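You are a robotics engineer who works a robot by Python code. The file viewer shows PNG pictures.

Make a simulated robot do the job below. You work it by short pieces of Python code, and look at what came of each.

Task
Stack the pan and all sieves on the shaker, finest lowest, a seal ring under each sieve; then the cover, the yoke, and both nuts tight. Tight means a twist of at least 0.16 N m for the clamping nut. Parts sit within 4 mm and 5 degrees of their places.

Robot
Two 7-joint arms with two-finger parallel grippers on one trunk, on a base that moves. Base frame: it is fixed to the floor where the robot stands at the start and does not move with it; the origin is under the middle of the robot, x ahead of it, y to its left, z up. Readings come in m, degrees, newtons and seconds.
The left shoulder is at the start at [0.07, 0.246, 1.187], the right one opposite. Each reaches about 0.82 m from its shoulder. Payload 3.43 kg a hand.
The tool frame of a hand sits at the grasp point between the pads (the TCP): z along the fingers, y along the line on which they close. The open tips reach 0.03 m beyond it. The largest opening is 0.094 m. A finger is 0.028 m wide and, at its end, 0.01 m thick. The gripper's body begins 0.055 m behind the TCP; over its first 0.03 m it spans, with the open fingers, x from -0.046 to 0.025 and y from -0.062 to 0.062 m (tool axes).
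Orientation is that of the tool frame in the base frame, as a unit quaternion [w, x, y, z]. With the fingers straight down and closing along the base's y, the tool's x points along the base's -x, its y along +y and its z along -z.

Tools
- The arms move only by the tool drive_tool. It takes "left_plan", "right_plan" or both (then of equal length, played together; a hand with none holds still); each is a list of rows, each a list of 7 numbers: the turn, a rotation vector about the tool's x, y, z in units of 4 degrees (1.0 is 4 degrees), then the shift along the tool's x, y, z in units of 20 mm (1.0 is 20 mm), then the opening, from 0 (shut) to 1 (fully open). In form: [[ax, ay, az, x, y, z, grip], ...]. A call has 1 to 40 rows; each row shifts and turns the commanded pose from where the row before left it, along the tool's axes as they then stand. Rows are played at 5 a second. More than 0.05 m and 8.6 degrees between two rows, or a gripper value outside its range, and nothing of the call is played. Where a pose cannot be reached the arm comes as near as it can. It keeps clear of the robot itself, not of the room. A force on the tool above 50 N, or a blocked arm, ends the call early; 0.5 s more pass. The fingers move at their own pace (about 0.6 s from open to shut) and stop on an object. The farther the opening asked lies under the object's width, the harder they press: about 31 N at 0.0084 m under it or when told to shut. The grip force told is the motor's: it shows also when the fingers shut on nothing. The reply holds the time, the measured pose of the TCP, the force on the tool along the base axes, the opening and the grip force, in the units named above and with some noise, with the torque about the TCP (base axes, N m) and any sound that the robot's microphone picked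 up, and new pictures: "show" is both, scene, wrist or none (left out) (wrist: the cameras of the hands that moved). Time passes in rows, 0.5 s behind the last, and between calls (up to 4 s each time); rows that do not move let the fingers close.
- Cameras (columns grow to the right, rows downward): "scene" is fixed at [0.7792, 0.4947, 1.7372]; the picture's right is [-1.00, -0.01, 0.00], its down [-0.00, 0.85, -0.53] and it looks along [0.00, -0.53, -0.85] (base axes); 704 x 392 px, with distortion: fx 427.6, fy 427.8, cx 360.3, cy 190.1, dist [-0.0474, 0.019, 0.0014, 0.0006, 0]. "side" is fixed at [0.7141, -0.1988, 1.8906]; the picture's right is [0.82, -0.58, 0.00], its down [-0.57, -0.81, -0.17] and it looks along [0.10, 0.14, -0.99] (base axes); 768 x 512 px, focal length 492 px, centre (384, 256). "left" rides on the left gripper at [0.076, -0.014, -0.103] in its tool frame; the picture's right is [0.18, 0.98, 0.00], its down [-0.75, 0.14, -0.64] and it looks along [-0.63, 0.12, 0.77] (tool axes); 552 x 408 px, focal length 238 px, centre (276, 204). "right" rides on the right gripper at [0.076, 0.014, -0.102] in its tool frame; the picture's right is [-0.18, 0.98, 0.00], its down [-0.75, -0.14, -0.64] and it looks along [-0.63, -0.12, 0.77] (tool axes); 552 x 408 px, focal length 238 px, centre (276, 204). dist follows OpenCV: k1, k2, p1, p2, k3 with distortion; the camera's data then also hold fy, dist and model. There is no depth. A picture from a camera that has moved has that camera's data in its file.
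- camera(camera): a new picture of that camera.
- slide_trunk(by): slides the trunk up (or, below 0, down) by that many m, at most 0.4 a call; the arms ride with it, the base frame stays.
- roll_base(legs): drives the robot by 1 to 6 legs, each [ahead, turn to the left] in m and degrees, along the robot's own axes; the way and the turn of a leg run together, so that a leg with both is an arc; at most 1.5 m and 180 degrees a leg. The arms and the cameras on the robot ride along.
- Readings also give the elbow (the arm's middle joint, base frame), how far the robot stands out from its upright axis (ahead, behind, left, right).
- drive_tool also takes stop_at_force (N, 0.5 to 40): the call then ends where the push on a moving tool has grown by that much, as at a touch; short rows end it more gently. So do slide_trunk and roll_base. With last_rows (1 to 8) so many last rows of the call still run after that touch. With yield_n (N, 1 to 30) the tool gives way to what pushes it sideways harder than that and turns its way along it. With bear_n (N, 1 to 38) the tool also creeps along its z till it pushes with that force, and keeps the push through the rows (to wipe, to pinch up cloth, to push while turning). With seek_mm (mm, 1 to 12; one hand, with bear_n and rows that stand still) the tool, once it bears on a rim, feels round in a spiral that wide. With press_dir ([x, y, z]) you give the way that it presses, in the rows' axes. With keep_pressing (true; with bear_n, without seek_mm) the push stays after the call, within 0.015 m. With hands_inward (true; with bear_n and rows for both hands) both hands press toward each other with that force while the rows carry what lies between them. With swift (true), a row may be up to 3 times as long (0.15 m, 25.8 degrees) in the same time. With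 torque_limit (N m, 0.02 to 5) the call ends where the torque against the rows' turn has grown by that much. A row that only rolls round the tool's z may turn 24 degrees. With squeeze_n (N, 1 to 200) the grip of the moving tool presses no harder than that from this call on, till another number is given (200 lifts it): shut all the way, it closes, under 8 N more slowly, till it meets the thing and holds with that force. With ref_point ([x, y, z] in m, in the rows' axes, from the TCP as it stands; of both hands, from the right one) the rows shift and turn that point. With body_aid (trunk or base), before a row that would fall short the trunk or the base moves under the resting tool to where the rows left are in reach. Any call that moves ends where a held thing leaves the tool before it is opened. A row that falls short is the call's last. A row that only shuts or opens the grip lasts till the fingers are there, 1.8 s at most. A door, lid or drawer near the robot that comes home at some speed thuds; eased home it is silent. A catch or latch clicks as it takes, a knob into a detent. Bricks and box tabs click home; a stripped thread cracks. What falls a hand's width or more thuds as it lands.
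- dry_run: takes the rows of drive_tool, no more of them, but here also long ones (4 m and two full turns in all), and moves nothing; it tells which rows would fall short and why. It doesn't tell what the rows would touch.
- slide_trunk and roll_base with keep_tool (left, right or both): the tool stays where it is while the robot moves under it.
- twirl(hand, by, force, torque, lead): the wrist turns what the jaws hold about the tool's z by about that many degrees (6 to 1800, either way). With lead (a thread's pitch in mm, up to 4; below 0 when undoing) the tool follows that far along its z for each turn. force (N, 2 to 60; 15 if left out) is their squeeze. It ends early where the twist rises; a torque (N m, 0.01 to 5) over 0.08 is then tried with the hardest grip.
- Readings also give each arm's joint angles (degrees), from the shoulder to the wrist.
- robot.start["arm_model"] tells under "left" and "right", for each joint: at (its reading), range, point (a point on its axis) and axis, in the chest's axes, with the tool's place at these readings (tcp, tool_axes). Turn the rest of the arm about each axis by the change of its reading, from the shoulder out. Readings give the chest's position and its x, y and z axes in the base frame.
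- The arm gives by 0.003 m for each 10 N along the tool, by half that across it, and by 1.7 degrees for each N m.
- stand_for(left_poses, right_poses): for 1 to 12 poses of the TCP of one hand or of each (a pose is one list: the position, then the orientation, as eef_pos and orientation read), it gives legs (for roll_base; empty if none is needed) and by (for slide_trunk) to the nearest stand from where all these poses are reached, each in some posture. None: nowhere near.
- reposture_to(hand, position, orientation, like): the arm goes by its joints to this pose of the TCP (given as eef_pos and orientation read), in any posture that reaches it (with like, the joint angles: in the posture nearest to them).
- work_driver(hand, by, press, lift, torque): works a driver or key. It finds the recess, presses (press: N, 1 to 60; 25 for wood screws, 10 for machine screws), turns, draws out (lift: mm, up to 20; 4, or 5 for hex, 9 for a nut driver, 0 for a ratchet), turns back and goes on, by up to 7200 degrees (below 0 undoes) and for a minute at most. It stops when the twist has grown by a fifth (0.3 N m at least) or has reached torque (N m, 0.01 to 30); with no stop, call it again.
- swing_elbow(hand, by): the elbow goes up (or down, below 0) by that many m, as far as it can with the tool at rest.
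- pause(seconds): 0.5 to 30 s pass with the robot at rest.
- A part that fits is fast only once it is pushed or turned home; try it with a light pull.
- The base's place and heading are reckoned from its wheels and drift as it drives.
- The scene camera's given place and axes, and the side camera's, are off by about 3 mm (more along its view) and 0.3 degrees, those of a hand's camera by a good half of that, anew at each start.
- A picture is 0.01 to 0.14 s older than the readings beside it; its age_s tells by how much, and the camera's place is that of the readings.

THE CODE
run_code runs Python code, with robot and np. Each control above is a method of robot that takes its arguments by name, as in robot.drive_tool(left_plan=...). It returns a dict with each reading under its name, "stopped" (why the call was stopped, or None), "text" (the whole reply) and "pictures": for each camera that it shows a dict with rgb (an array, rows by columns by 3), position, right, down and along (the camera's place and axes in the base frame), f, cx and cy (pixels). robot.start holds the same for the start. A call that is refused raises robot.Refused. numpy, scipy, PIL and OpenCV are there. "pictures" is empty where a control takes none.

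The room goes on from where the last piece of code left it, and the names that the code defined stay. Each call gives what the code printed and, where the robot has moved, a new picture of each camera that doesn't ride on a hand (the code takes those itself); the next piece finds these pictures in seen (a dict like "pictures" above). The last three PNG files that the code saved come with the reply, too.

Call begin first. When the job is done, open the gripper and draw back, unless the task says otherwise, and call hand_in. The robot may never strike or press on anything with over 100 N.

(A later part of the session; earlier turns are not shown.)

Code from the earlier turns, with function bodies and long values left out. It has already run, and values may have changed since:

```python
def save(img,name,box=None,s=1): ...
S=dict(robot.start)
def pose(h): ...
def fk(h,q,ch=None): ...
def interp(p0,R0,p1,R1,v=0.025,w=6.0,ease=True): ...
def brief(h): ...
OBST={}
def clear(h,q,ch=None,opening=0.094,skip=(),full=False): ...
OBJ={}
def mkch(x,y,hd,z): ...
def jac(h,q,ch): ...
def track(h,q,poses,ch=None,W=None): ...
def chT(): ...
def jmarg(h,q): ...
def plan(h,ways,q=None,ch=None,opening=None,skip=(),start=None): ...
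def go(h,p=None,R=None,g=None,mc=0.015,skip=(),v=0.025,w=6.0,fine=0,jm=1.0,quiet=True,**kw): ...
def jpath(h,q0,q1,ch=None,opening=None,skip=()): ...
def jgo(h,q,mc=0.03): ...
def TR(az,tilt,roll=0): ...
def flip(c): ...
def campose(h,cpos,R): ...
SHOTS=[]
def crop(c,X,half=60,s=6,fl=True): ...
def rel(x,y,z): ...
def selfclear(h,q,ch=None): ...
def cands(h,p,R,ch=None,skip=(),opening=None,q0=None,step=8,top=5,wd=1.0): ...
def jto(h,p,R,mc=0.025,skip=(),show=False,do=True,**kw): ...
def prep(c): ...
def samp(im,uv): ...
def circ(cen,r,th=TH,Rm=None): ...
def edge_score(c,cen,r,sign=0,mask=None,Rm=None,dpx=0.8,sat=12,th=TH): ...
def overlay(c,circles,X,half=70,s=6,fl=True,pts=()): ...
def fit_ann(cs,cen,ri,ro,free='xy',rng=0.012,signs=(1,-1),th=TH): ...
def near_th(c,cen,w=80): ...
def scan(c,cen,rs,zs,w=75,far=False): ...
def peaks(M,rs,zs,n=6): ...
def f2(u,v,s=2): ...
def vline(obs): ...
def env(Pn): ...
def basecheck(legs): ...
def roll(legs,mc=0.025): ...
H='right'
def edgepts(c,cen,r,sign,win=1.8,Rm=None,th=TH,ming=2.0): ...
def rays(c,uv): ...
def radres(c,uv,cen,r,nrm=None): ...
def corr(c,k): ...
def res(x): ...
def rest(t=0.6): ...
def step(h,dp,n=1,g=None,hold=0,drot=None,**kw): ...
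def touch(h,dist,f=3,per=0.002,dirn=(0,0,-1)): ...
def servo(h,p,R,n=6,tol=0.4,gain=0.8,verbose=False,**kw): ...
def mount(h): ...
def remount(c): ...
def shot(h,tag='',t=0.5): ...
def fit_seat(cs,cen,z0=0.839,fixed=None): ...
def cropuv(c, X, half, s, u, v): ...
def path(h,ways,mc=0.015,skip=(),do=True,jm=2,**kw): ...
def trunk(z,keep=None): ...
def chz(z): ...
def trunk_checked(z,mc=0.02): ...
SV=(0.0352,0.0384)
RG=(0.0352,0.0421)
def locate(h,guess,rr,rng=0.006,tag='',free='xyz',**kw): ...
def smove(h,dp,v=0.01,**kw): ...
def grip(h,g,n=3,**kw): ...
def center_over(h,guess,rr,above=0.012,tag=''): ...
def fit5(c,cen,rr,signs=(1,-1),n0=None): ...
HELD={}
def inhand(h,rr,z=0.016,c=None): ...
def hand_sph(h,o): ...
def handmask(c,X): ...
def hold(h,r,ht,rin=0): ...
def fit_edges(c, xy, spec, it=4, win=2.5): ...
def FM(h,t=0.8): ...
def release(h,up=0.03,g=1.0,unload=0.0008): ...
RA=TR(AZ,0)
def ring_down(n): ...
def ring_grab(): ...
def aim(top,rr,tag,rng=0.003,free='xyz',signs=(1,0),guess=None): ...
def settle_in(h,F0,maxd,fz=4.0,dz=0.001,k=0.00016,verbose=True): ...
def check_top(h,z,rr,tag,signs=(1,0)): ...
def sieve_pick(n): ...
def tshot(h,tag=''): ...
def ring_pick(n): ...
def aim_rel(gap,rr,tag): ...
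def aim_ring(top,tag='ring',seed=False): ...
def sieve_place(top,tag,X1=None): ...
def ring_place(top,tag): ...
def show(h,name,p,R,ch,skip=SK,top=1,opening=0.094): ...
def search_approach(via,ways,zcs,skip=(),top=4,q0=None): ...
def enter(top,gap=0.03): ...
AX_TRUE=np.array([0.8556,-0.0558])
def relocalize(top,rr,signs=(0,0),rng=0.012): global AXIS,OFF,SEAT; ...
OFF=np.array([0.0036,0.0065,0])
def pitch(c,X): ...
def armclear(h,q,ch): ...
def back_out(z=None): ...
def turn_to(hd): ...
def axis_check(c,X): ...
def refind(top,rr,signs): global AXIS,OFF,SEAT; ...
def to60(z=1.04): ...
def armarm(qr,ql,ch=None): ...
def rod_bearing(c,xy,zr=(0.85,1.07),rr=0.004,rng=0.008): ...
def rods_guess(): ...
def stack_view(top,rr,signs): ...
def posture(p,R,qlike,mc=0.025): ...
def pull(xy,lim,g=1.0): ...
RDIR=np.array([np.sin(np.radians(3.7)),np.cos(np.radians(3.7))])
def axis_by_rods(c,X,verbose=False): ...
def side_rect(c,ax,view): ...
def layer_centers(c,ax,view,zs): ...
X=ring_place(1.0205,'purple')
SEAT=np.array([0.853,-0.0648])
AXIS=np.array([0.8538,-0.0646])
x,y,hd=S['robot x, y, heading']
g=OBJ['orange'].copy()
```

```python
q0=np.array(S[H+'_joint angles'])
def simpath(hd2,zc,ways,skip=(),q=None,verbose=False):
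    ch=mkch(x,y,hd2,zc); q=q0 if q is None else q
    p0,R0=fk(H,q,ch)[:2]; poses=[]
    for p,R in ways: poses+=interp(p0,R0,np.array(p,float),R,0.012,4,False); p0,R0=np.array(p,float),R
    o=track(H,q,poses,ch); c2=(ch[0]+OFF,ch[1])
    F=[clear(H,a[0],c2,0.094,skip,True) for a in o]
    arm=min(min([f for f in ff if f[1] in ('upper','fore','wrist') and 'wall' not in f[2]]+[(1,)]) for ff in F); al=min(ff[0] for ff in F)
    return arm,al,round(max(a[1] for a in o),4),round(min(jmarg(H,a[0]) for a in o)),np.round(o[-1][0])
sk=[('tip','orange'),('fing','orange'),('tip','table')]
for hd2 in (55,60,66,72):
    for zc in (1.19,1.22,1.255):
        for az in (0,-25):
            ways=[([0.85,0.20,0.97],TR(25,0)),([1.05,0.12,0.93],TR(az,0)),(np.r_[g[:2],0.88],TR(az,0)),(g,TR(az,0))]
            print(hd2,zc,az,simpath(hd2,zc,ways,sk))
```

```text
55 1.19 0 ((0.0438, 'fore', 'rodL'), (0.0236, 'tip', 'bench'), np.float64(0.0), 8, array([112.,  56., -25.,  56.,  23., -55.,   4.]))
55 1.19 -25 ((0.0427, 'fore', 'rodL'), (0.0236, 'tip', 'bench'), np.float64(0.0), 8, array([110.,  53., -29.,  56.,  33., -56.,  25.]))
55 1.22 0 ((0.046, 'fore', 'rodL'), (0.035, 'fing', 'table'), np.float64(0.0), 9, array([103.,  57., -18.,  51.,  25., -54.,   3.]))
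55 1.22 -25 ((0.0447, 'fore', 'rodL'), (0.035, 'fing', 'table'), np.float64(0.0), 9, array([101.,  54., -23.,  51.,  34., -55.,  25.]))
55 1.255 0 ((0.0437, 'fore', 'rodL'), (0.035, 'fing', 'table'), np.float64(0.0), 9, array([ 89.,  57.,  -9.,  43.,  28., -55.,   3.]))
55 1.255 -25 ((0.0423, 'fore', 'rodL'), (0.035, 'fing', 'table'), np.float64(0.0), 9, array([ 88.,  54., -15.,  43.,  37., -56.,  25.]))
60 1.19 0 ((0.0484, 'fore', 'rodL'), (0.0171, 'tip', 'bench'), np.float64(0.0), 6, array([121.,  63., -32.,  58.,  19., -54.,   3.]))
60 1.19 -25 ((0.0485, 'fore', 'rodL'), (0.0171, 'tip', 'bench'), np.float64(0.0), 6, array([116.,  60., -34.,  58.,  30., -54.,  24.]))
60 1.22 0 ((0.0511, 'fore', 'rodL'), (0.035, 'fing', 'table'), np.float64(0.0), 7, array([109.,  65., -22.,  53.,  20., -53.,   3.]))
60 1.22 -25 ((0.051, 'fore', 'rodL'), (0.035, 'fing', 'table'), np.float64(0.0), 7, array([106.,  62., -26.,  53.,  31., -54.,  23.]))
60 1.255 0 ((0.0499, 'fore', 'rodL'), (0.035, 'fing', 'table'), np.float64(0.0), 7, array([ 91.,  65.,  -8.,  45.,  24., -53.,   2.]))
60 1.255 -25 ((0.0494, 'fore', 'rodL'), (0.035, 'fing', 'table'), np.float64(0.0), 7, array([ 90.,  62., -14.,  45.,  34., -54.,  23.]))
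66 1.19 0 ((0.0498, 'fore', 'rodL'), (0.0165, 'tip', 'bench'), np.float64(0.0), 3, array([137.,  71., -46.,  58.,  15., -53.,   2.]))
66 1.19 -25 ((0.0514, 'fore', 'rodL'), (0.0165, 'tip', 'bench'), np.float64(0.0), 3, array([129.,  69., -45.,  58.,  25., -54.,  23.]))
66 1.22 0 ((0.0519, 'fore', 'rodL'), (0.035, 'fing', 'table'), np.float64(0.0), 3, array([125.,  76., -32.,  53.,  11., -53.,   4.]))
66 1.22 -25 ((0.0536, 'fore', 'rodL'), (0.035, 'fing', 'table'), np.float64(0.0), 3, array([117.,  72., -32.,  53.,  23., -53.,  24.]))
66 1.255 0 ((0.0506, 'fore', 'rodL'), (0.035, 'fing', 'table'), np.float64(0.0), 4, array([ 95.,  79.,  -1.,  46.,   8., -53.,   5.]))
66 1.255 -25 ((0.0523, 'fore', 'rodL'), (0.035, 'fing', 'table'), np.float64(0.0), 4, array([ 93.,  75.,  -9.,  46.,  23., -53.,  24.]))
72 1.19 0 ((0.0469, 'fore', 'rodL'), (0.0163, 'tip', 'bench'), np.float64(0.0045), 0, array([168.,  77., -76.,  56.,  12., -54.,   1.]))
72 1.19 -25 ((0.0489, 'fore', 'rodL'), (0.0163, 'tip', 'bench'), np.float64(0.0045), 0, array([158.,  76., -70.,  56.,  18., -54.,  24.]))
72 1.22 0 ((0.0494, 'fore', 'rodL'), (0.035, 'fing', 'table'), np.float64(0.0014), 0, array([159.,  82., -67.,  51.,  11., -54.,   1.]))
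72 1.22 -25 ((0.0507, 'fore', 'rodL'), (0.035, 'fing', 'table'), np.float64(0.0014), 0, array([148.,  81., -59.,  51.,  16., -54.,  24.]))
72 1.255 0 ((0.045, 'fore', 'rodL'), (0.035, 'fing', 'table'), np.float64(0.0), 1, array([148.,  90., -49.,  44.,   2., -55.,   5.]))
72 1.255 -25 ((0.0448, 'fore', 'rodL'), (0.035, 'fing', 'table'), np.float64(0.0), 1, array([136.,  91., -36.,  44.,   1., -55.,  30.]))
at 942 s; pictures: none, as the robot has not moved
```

```python
turn_to(60)
path(H,[([0.76,0.25,1.0],TR(45,0))],mc=0.02,jm=1)
trunk_checked(1.225)
path(H,[([0.87,0.19,0.97],TR(25,0)),([1.05,0.12,0.93],TR(0,0))],mc=0.025,jm=1)
brief(H); print(S['chest position'])
```

```text
(0.0584, 'fing', 'stack', 'right', np.float64(0.332), np.float64(0.11), 16) (np.float64(0.3321), np.float64(0.1097), 59.99999999999997)
None [0.3307, 0.1081, 59.7] [0.3298, 0.1092, 1.2546]
path (0.0798, 'tip', 'bench') jm 6 err 0.0000 [154.   3. -11. 138.  14. -19.   0.]
trunk (0.0638, 'tip', 'bench')
path (0.0662, 'tip', 'bench') jm 6 err 0.0000 [134.  34. -38.  88.  25. -44.  11.]
right p [1.0501 0.1189 0.9321] F [0.0, 0.8, 0.0] M [0.02, -0.02, -0.02] open 0.0941 gf 0.1 q [134.4, 34.5, -38.5, 88.5, 24.2, -43.9, 11.7] el [0.8227, 0.1108, 1.3721] stop None
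[0.3293, 0.1083, 1.2254]
at 952 s; pictures: scene, side
```

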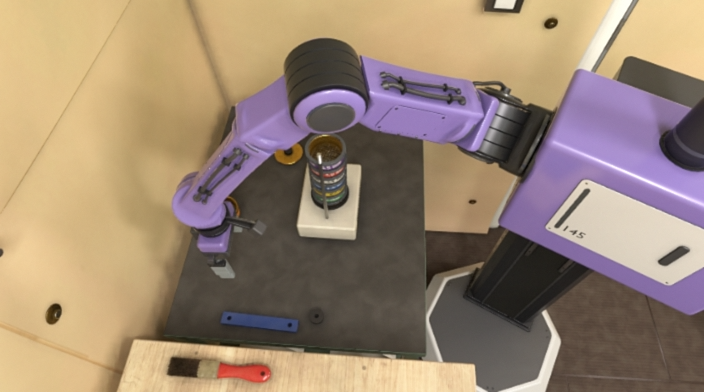

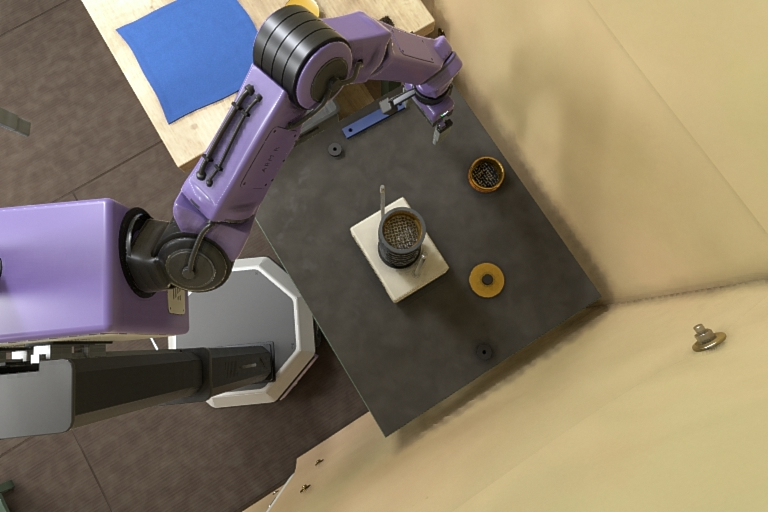

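```python
g=np.r_[OBJ['orange'][:2]-OFF[:2]+[-0.001,0.002],0.868]
path(H,[(g+[0,0.03,0.015],TR(0,0)),(g,TR(0,0))],mc=0.02,jm=3,v=0.018)
brief(H)
X,d,s,c=locate(H,np.r_[g[:2],0.8105],SV,0.012,'orange')
save(flip(c['rgb']) if 'flip' in globals() else c['rgb'],'a.png',s=2)
save(overlay(c,[(X,SV[0]),(X,SV[1])],X,80,6),'b.png')
```

```text
path (0.0267, 'tip', 'orange') jm 36 err 0.0000 [120.  61. -33.  58.  23. -54.   2.]
right p [ 1.1223 -0.0344  0.8698] F [0.4, -1.0, 0.8] M [-0.02, 0.0, 0.0] open 0.0941 gf 0.0 q [120.8, 61.5, -33.6, 58.1, 22.3, -54.1, 2.2] el [0.8635, 0.0181, 1.2662] stop None
 locate orange [ 1.1236 -0.0367  0.812 ] rel [  1.1  -2.2 -57.7] score 0.603 240
Traceback (most recent call last):
  File "code107", line 5, in <module>
    save(flip(c['rgb']) if 'flip' in globals() else c['rgb'],'a.png',s=2)
         ~~~~^^^^^^^^^^
  File "code13", line 42, in flip
    def flip(c): return c['rgb'][::-1,::-1].copy()
                        ~^^^^^^^
IndexError: only integers, slices (`:`), ellipsis (`...`), numpy.newaxis (`None`) and integer or boolean arrays are valid indices
at 957 s; pictures: scene, side
```

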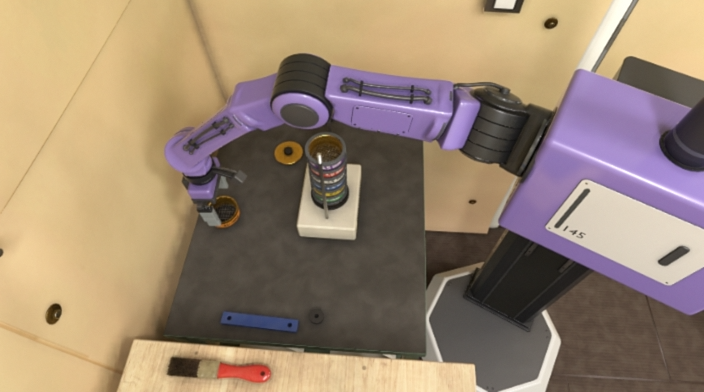

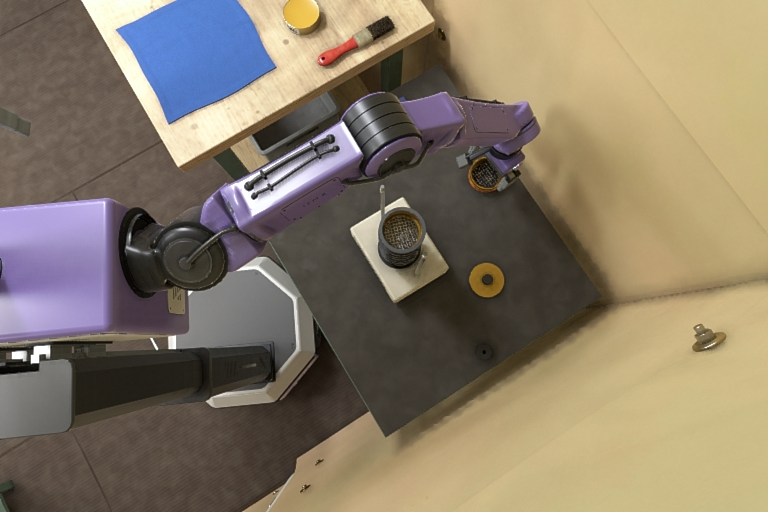

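```python
path(H,[(np.r_[X[:2],0.826],TR(0,0))],do=False,skip=sk)
OBJ['orange'][:2]=X[:2]+OFF[:2]
c,v=sieve_pick('orange')
save(flip(c),'a.png',s=2)
save(overlay(c,[(v,SV[0]),(v,SV[1])],v,100,4),'b.png'); print(HELD); brief(H)
```

```text
path (0.035, 'fing', 'table') jm 53 err 0.0000 [104.  65. -19.  50.  22. -54.   2.]
 locate orange [ 1.1236 -0.0367  0.812 ] rel [  1.2  -2.2 -57.7] score 0.596 240
 locate orange [ 1.1236 -0.0377  0.8105] rel [  0.1  -0.3 -42.2] score 0.585 240
 locate orange [ 1.1239 -0.0365  0.8101] rel [  1.2  -0.5 -16.2] score 0.546 240
right p [ 1.1231 -0.0359  0.8263] F [-0.7, 1.7, 0.5] M [0.03, -0.01, 0.01] open 0.0774 gf 17.9 q [105.1, 64.8, -19.3, 50.8, 22.1, -53.4, 2.2] el [0.8677, 0.0134, 1.2296] stop None
 inhand tool [-1.3  0.4 17.2] score 0.376 | 5dof [-0.9  0.5 16. ] tilt [-0.   1.4] res 0.13 172 open 0.0774
 pre [-1.2 -0.5 16.2]
{'t': array([-0.0012,  0.0005,  0.0165]), 'tilt': array([-0.0074,  1.3503]), 'h': 'right', 'r': 0.0385, 'ht': 0.031, 'rin': 0}
right p [ 1.1237 -0.0371  0.8729] F [0.7, -0.4, -0.7] M [0.03, 0.02, -0.01] open 0.0774 gf 17.8 q [121.9, 61.7, -34.3, 57.9, 22.0, -54.8, 2.4] el [0.8643, 0.0143, 1.2686] stop None
at 966 s; pictures: scene, side, a.png, b.png
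```

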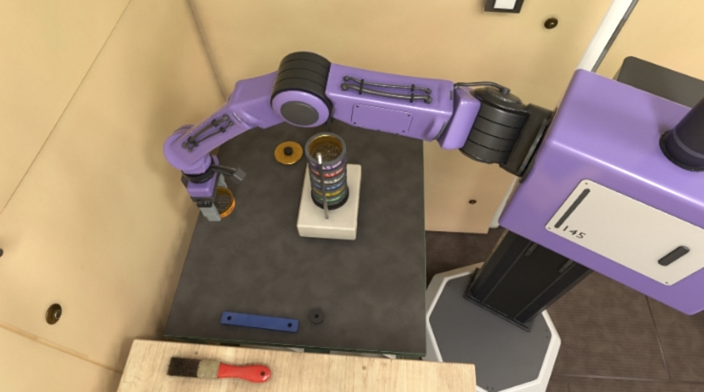

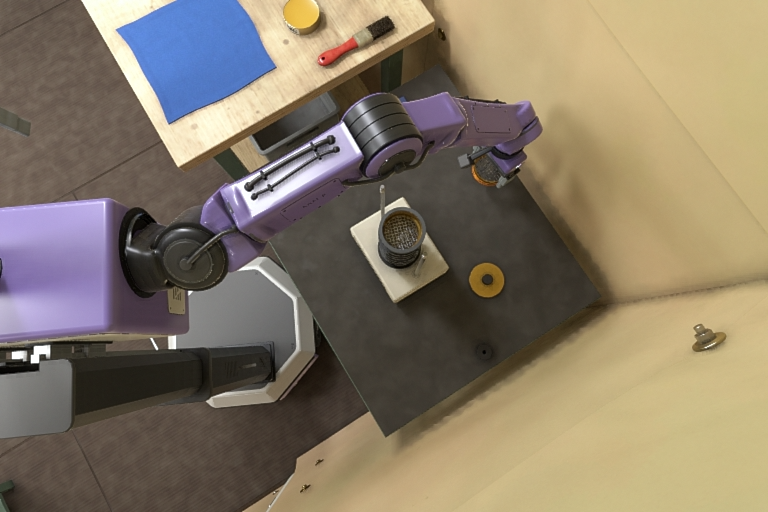

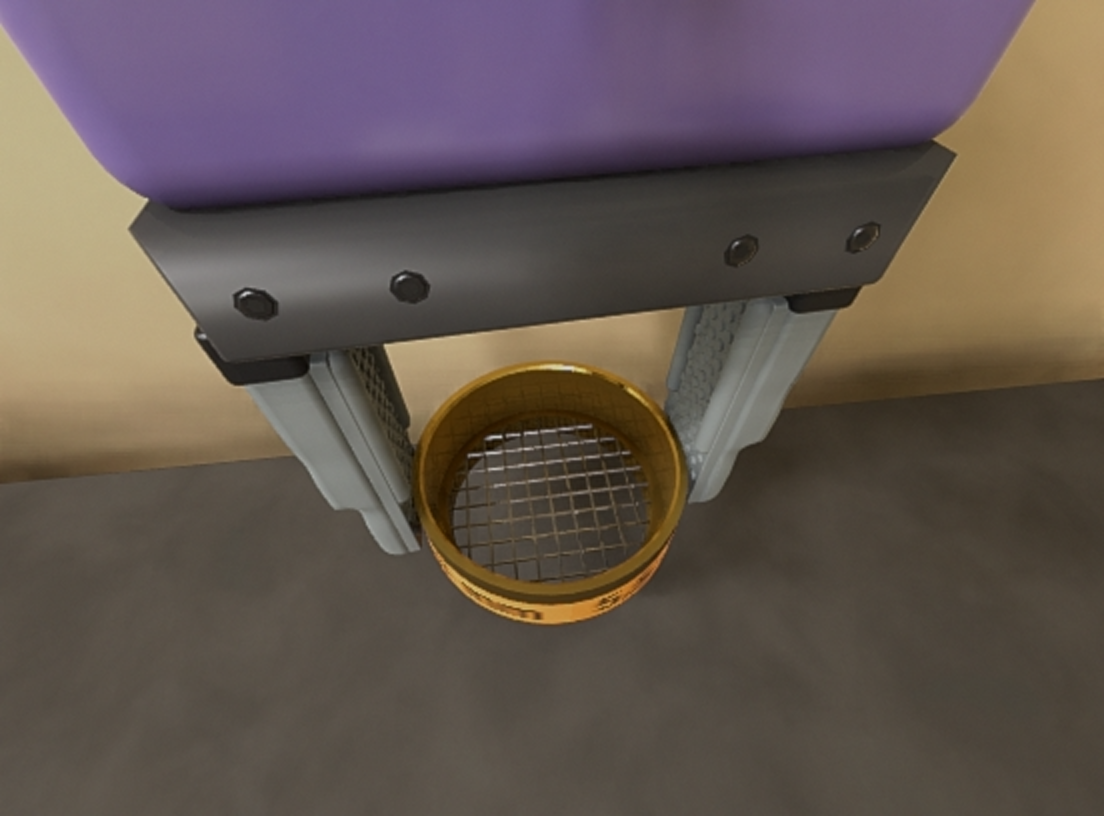

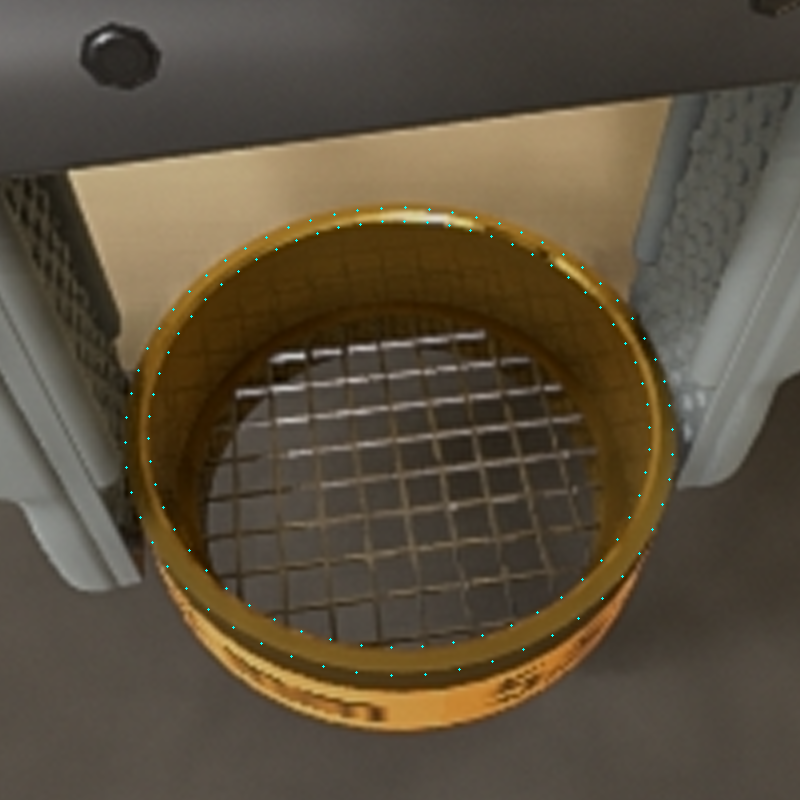

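```python
p,R=pose(H)
path(H,[(p+[-0.01,0.03,0.025],TR(0,0)),([1.05,0.12,0.94],TR(0,0)),([0.87,0.20,0.98],TR(25,0))],mc=0.02,jm=3,v=0.02)
trunk_checked(1.255)
path(H,[([0.76,0.26,1.01],TR(45,0)),([0.70,0.29,1.01],TR(60,0))],mc=0.02,jm=1,v=0.02)
brief(H)
print(basecheck([[0,12-S['robot x, y, heading'][2]]]))
```

```text
path (0.0463, 'wrist', 'wallF') jm 17 err 0.0000 [153.  12. -29. 127.  17. -28.   2.]
trunk (0.0997, 'held', 'bench')
path (0.0739, 'held', 'bench') jm 5 err 0.0000 [158.  -4.   3. 139.  15. -22.   1.]
right p [0.701  0.2904 1.0102] F [0.9, 0.5, -0.7] M [-0.03, -0.01, 0.0] open 0.0774 gf 18.4 q [157.5, -4.0, 2.5, 138.7, 14.2, -21.8, 1.0] el [0.6274, 0.1744, 1.5081] stop None
((0.0475, 'fing', 'stack', 'right', np.float64(0.331), np.float64(0.108), 20), (np.float64(0.3307), np.float64(0.1081), 12.000000000000032))
at 978 s; pictures: scene, side
```

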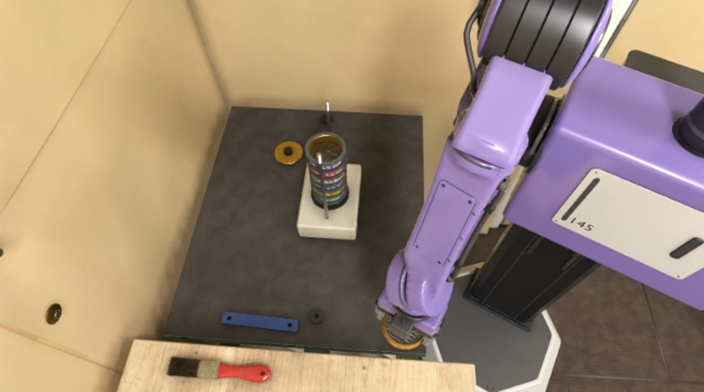

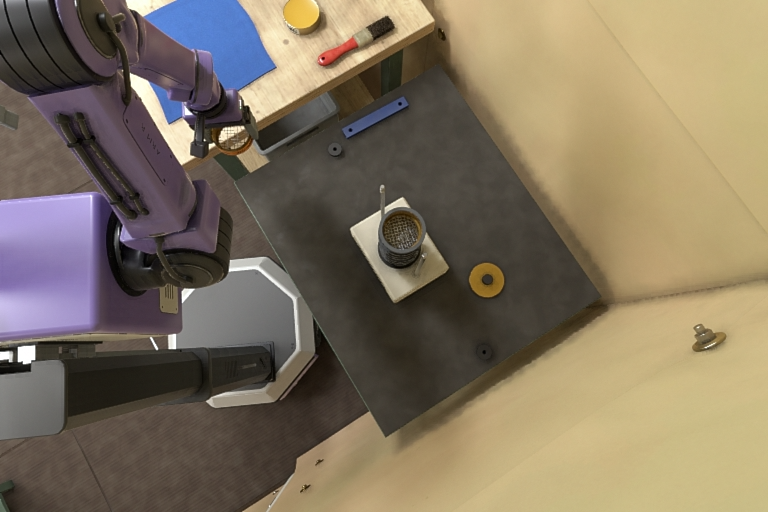

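```python
turn_to(12); brief(H)
top=1.0222
zl=top+0.014+HELD['t'][2]+HELD['ht']; z=top+0.042+HELD['t'][2]+HELD['ht']; print(zl,z)
ways=[([0.745,-0.045,1.05],TR(20,0)),([0.765,-0.06,zl],TR(35,0)),([SEAT[0]-0.069,SEAT[1],zl],RA),([SEAT[0]-0.04,SEAT[1],zl+0.006],RA),(np.r_[SEAT,z],RA)]
for i in range(1,6): path(H,ways[:i],do=False)
```

```text
(0.0475, 'fing', 'stack', 'right', np.float64(0.331), np.float64(0.108), 20) (np.float64(0.3307), np.float64(0.1081), 12.000000000000032)
None [0.3278, 0.1091, 12.2] [0.3298, 0.1084, 1.2517]
right p [ 0.7142 -0.0456  1.0102] F [0.0, -0.2, -1.2] M [0.0, 0.0, 0.0] open 0.0774 gf 18.4 q [157.5, -4.0, 2.5, 138.8, 14.1, -21.7, 1.0] el [0.5797, -0.0678, 1.5117] stop None
1.0837477376790192 1.1117477376790192
path (0.0291, 'held', 'stack') jm 6 err 0.0000 [162.  -2.   1. 133.  12. -34.  -1.]
path (0.0184, 'held', 'stack') jm 4 err 0.0000 [166.   3.  -1. 130.   7. -42. -10.]
path (0.014, 'held', 'stack') jm 4 err 0.0000 [164.   5.  -1. 126.   4. -44. -15.]
path (0.014, 'held', 'stack') jm 4 err 0.0000 [160.   6.  -1. 119.   5. -48. -15.]
path (0.014, 'held', 'stack') jm 4 err 0.0000 [157.   7.  -1. 109.   7. -56. -13.]
at 981 s; pictures: scene, side
```

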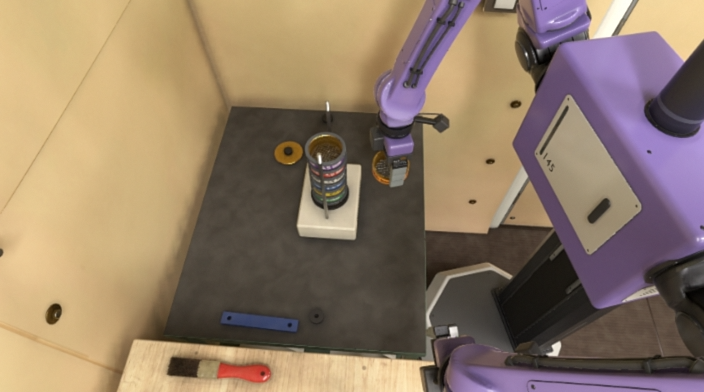

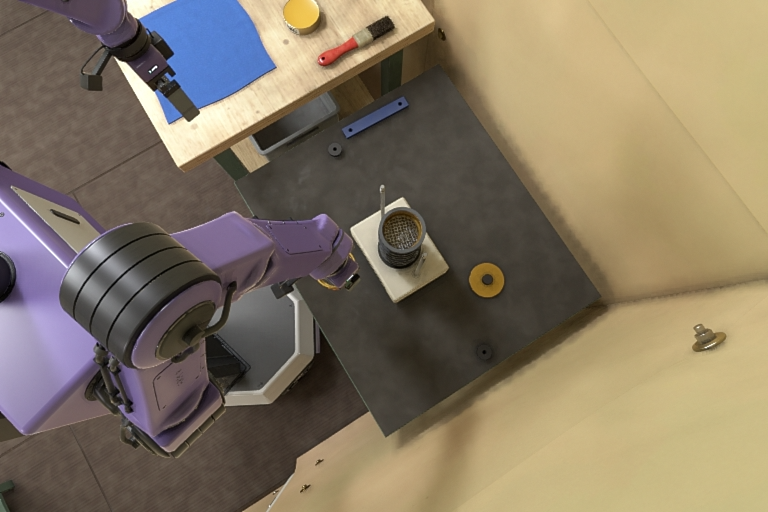

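```python
path(H,[([0.745,-0.045,1.05],TR(20,0)),([0.765,-0.06,zl+0.008],TR(35,0))],mc=0.012,v=0.015,jm=2)
c=tshot(H,'pre-orange'); c1=c
print(axis_by_rods(c,np.r_[AXIS,1.0222]))
save(overlay(c,[(np.r_[SEAT,top],RG[0]),(np.r_[SEAT,top],RG[1])],np.r_[SEAT,top],130,4,pts=[np.r_[AXIS+0.068*RDIR,1.095],np.r_[AXIS-0.068*RDIR,1.095]]),'a.png')
save(flip(c),'b.png',s=2)
```

```text
path (0.021, 'held', 'stack') jm 3 err 0.0000 [167.   3.  -1. 129.   7. -44. -10.]
None
at 985 s; pictures: scene, side, a.png, b.png
```

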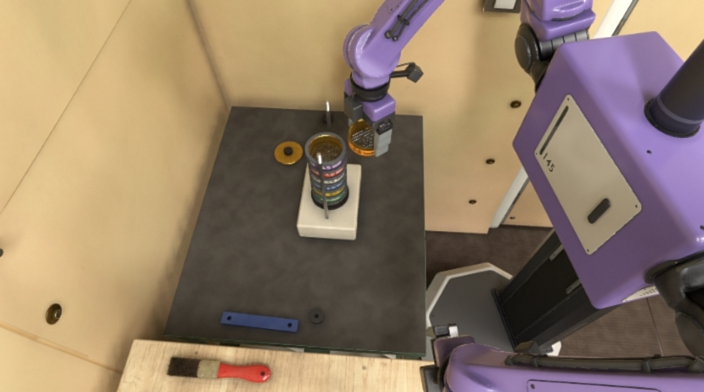

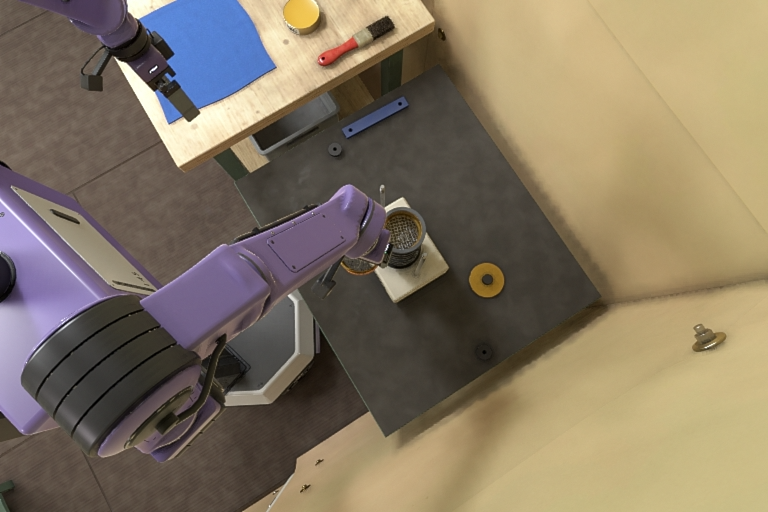

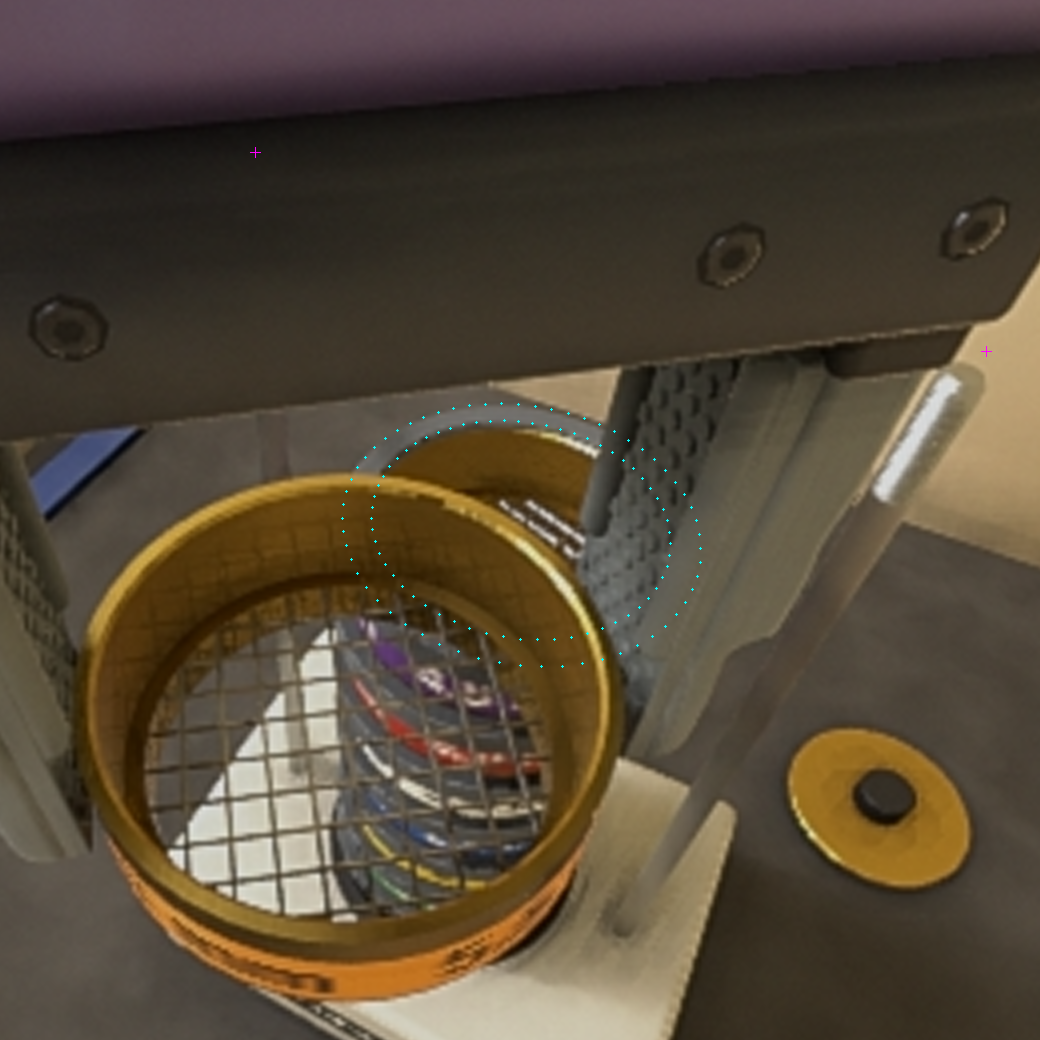

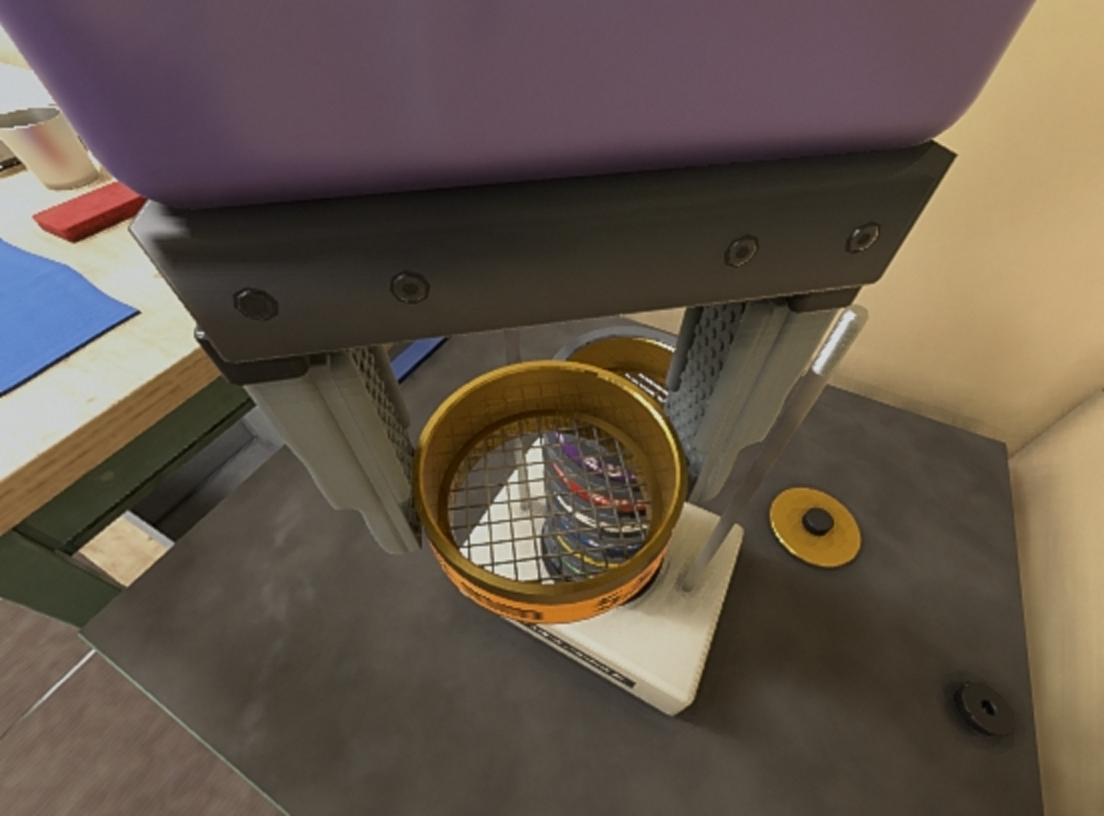

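```python
tp=np.r_[SEAT,0]-RA@HELD['t']; tp[2]=z
path(H,[([SEAT[0]-0.069,SEAT[1],zl+0.01],RA),([SEAT[0]-0.04,SEAT[1],zl+0.016],RA),(tp,RA)],mc=0.006,v=0.012,jm=0.5)
X1,e,gap,c=aim_ring(top)
print(axis_by_rods(c,X1))
save(overlay(c,[(X1,RG[0]),(X1,RG[1])],X1+[0,0,0.02],100,5),'a.png')
save(flip(c),'b.png',s=2)
```

```text
path (0.0154, 'fing', 'rodR') jm 4 err 0.0000 [157.   7.  -1. 110.   7. -56. -13.]
 aim [ 0.8518 -0.0646] res 0.14 34 err [-0.3 -0.6] gap 42.6
None
at 990 s; pictures: scene, side, a.png, b.png
```

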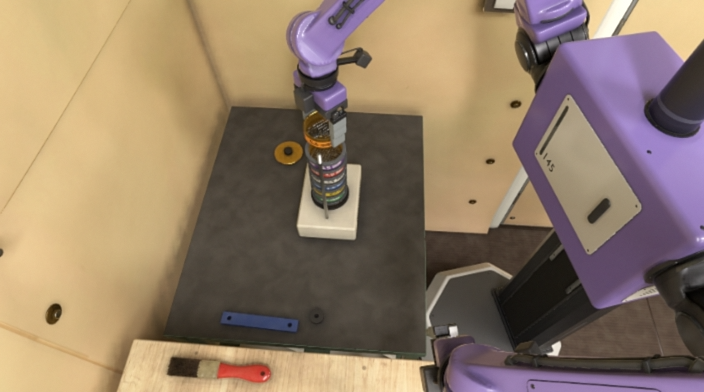

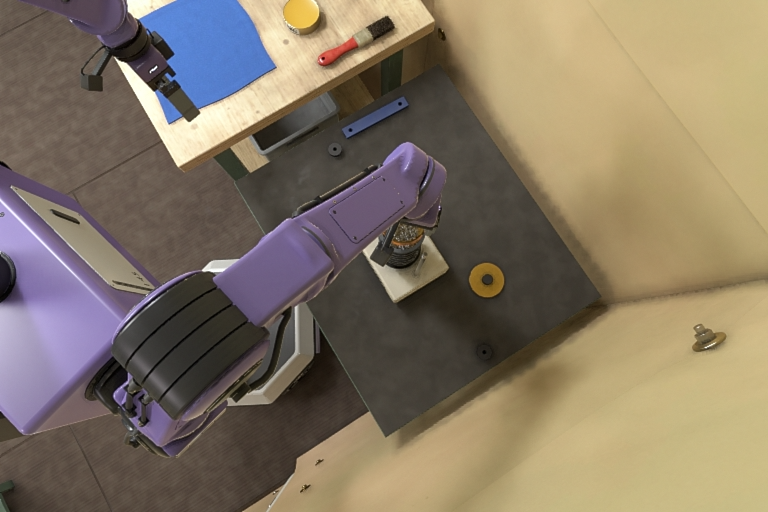

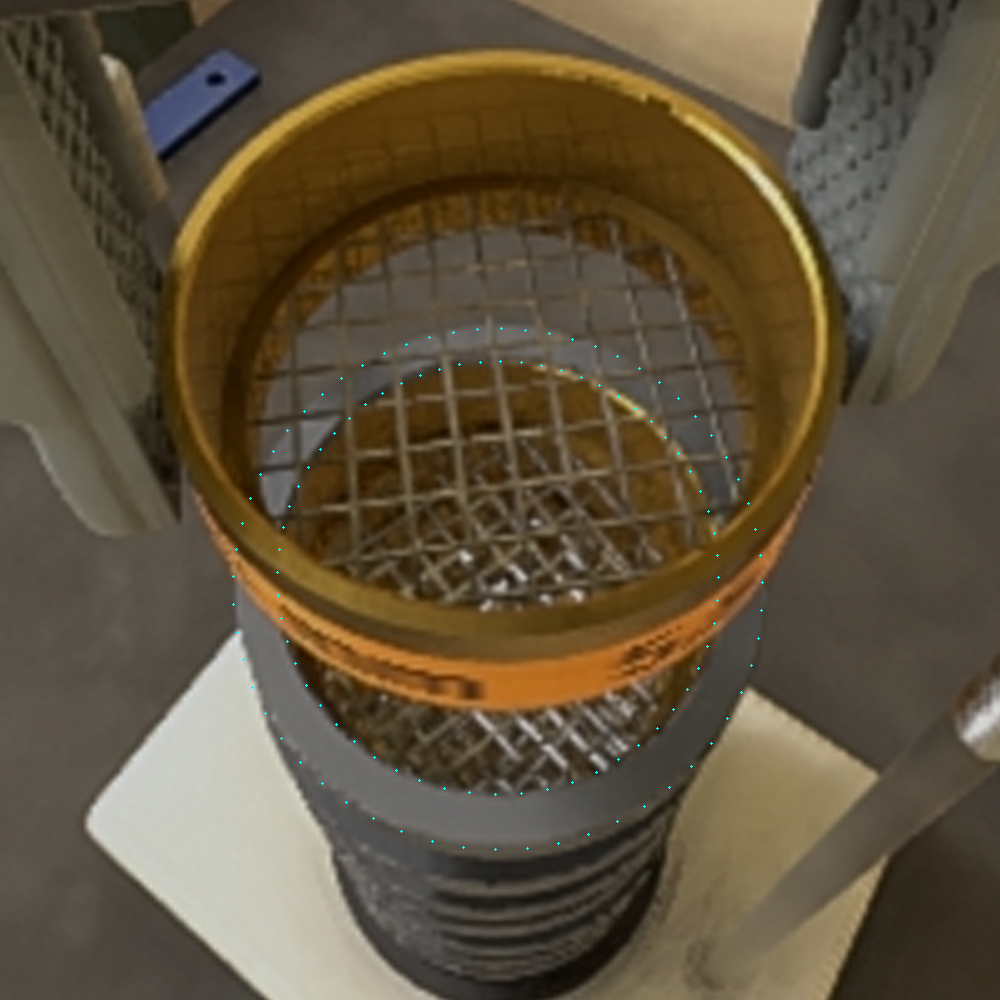

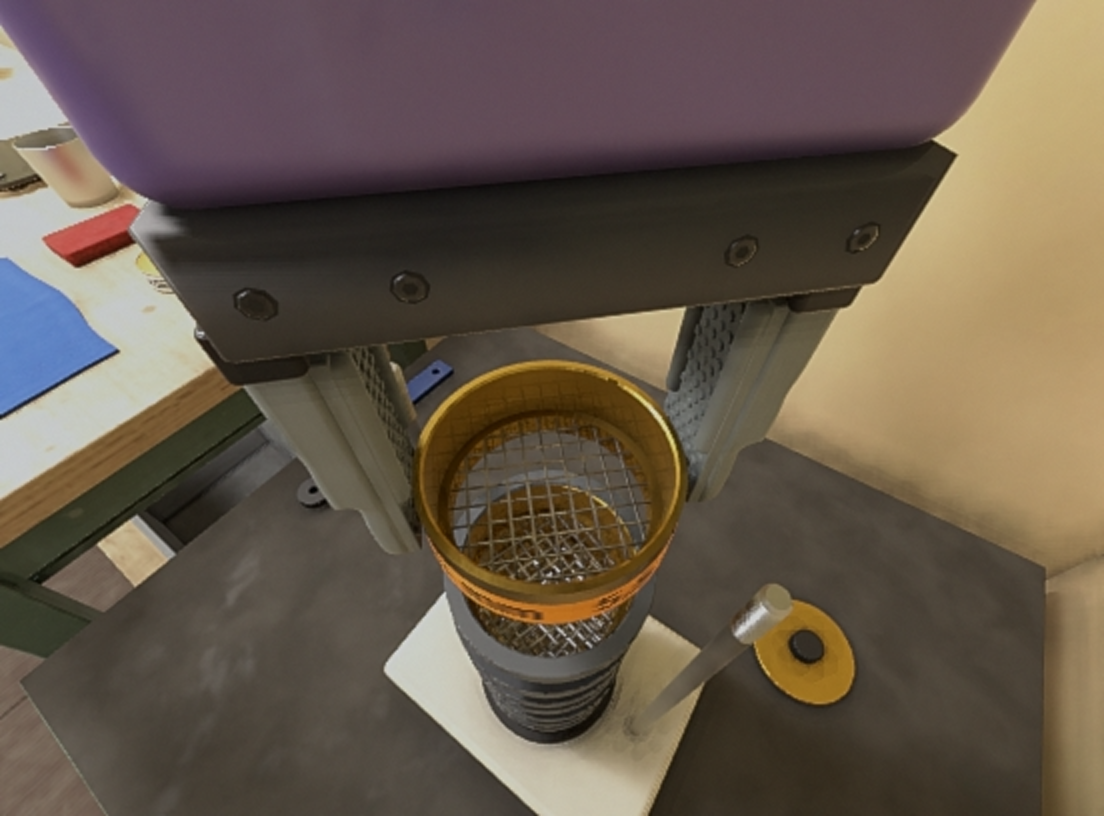

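```python
d=X1[:2]-SEAT; SEAT=SEAT+d; AXIS=AXIS+d; OFF[:2]-=d
smove(H,np.r_[e,-(gap-0.027)],v=0.004,stop_at_force=4)
X=sieve_place(top,'orange',X1=X1); print(X); brief(H)
```

```text
aim [ 0.8532 -0.0647] res 0.12 27 err [-0.1  0.3] gap 26.6
 bias [0.119  0.2212]
   z1.0699 [ 0.  0. -1.] F[-0.8 -0.2  0.1]
   z1.0702 [ 0.  0. -2.] F[-0.1 -0.7  0.2]
   z1.0673 [ 0.  0. -3.] F[ 0.8  1.1 -0.4]
   z1.0671 [ 0.  0. -4.] F[ 0.2 -0.3 -0.3]
   z1.0664 [ 0.  0. -5.] F[-0.8  0.3 -0.3]
   z1.0663 [ 0.  0. -6.] F[0.2 0.7 0. ]
   z1.0642 [ 0.  0. -7.] F[ 0.8  0.3 -0.9]
   z1.0642 [ 0.  0. -8.] F[-0.2 -0.3 -0.1]
   z1.0624 [ 0.  0. -9.] F[-1.1  0.2 -0.4]
   z1.0619 [  0.   0. -10.] F[-1.1 -0.3 -0.4]
   z1.0608 [  0.   0. -11.] F[0.  0.1 1.3]
   z1.0607 [  0.   0. -12.] F[0.1 0.2 3.3]
   z1.0607 [  0.    0.  -12.4] F[-0.4  1.2  3.2]
   z1.0615 [  0.    0.  -12.8] F[1.  0.9 4.8] [0.07, -0.01, 0.01]
sieve top [ 0.8503 -0.0635  1.045 ]
 locate orange [ 0.853  -0.0656  1.046 ] rel [  0.1   0.8 -41.1] score 0.581 240
  5dof [ 0.8529 -0.0657  1.0458] tilt [ 0.2 -0.5] res 0.16 208
[ 0.853  -0.0656  1.046 ]
right p [ 0.8529 -0.0664  1.0871] F [0.4, 0.0, 0.0] M [0.0, 0.01, 0.0] open 0.094 gf 0.1 q [154.5, 6.8, -1.4, 110.7, 5.2, -50.8, -14.1] el [0.605, -0.1225, 1.4989] stop None
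at 1008 s; pictures: scene, side, c.png, a.png, b.png
```

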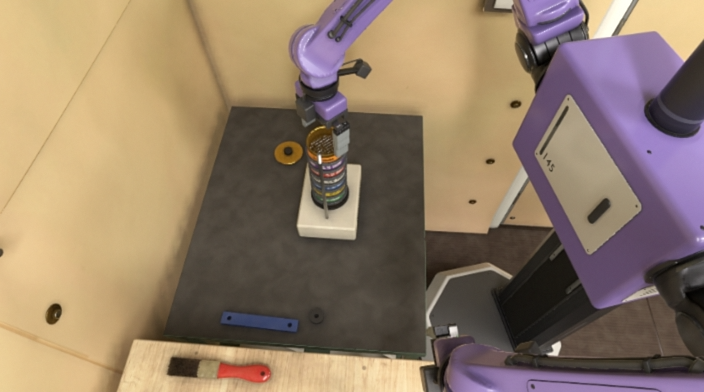

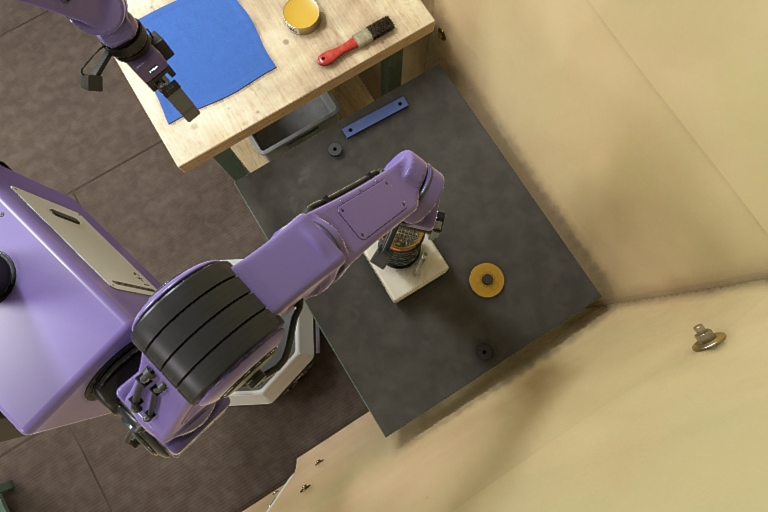

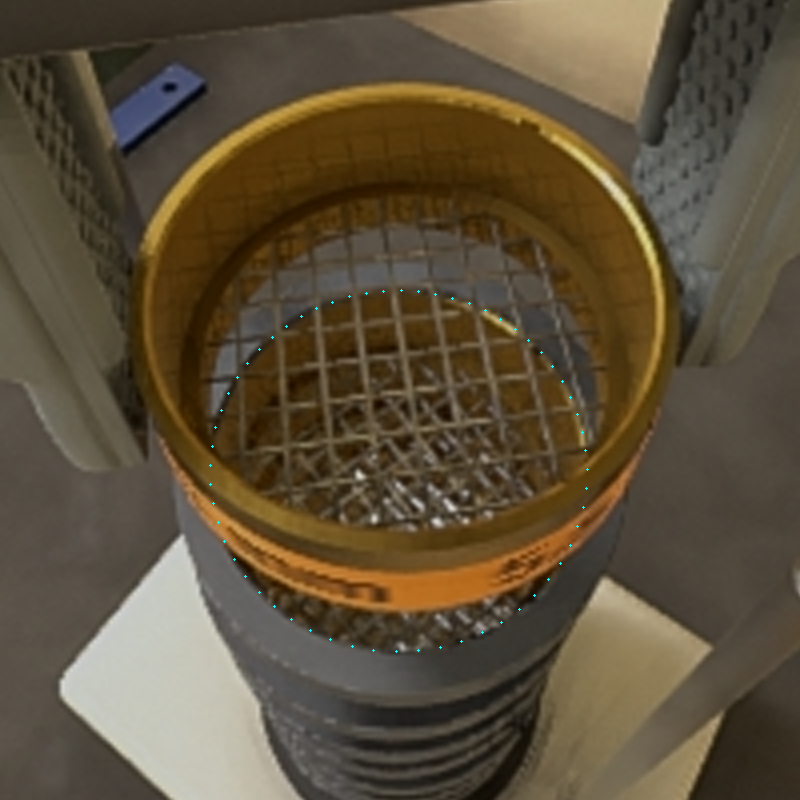

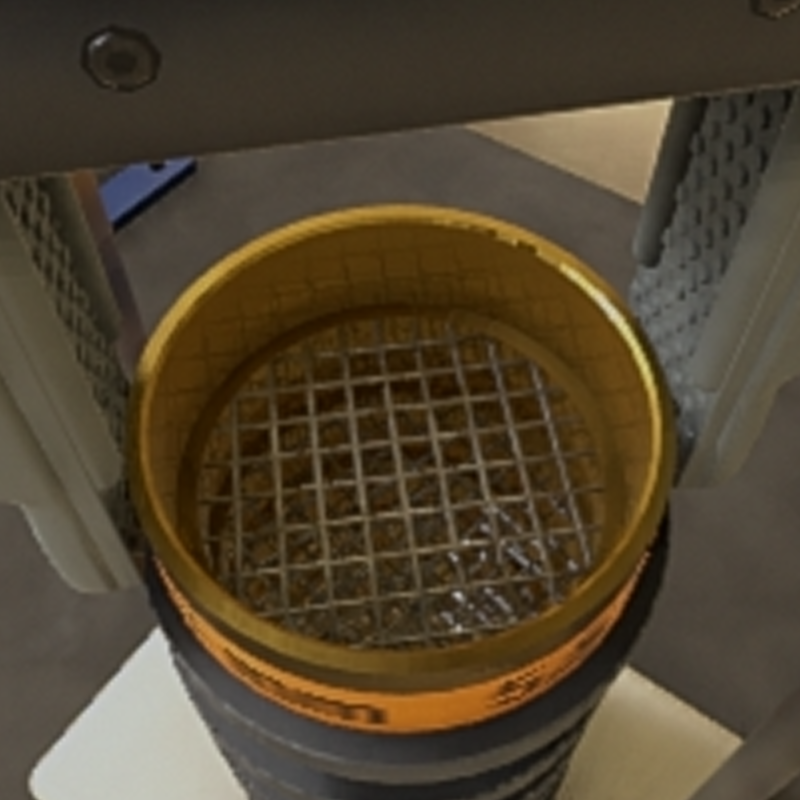

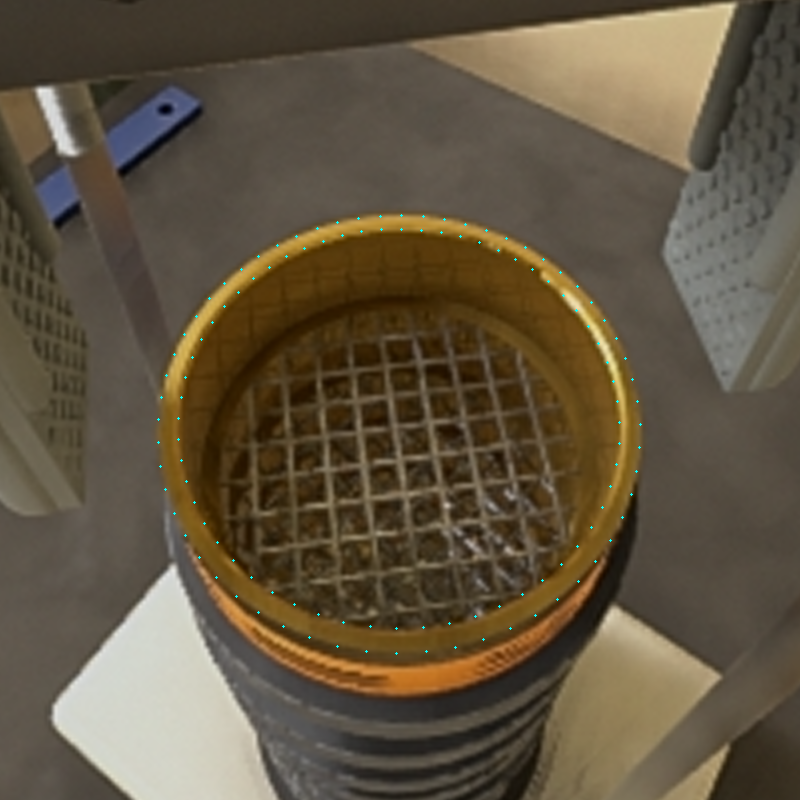

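```python
c=SHOTS[-1]; print(axis_by_rods(c,X), X)
SEAT=X[:2].copy()
path(H,[([0.853,-0.066,1.094],RA),([0.783,-0.066,1.094],RA)],mc=0.005,v=0.012,jm=0.3)
c=shot(H,'rods1'); print(axis_by_rods(c,X)); save(flip(c),'a.png',s=2)
x,y,hd=S['robot x, y, heading']; q0=np.array(S[H+'_joint angles'])
gc=np.r_[OBJ['cover'][:2]-OFF[:2],0.82]; sk=[('tip','cover'),('fing','cover'),('tip','table')]
for hd2 in (12,):
  for zc in (1.25,):
    for az in (-20,0,20):
        ways=[([0.755,-0.07,1.07],TR(30,0)),([0.75,-0.16,1.03],TR(10,0)),([0.80,-0.25,0.98],TR(0,0)),([0.93,-0.245,0.92],TR(az,0)),(np.r_[gc[:2],0.87],TR(az,0)),(gc,TR(az,0))]
        print(hd2,zc,az,simpath(hd2,zc,ways,sk))
```

```text
(array([ 0.8553, -0.0649]), [(0.7, 17), (0.76, 80)]) [ 0.853  -0.0656  1.046 ]
path (0.0078, 'fing', 'rodR') jm 5 err 0.0000 [165.   6.  -1. 126.   4. -46. -14.]
(array([ 0.8527, -0.0645]), [(0.56, 61), (0.55, 55)])
12 1.25 -20 ((0.0109, 'fore', 'rodR'), (0.0109, 'fore', 'rodR'), np.float64(0.0), 4, array([ 92.,  21.,  -8.,  48.,  24., -52.,  17.]))
12 1.25 0 ((0.0147, 'fore', 'rodR'), (0.0147, 'fore', 'rodR'), np.float64(0.0), 4, array([ 92.,  23.,  -3.,  48.,  17., -51.,   0.]))
12 1.25 20 ((0.0186, 'fore', 'rodR'), (0.0153, 'tip', 'stack'), np.float64(0.0), 4, array([ 92.,  25.,   2.,  48.,  10., -51., -17.]))
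at 1011 s; pictures: scene, side, a.png
```

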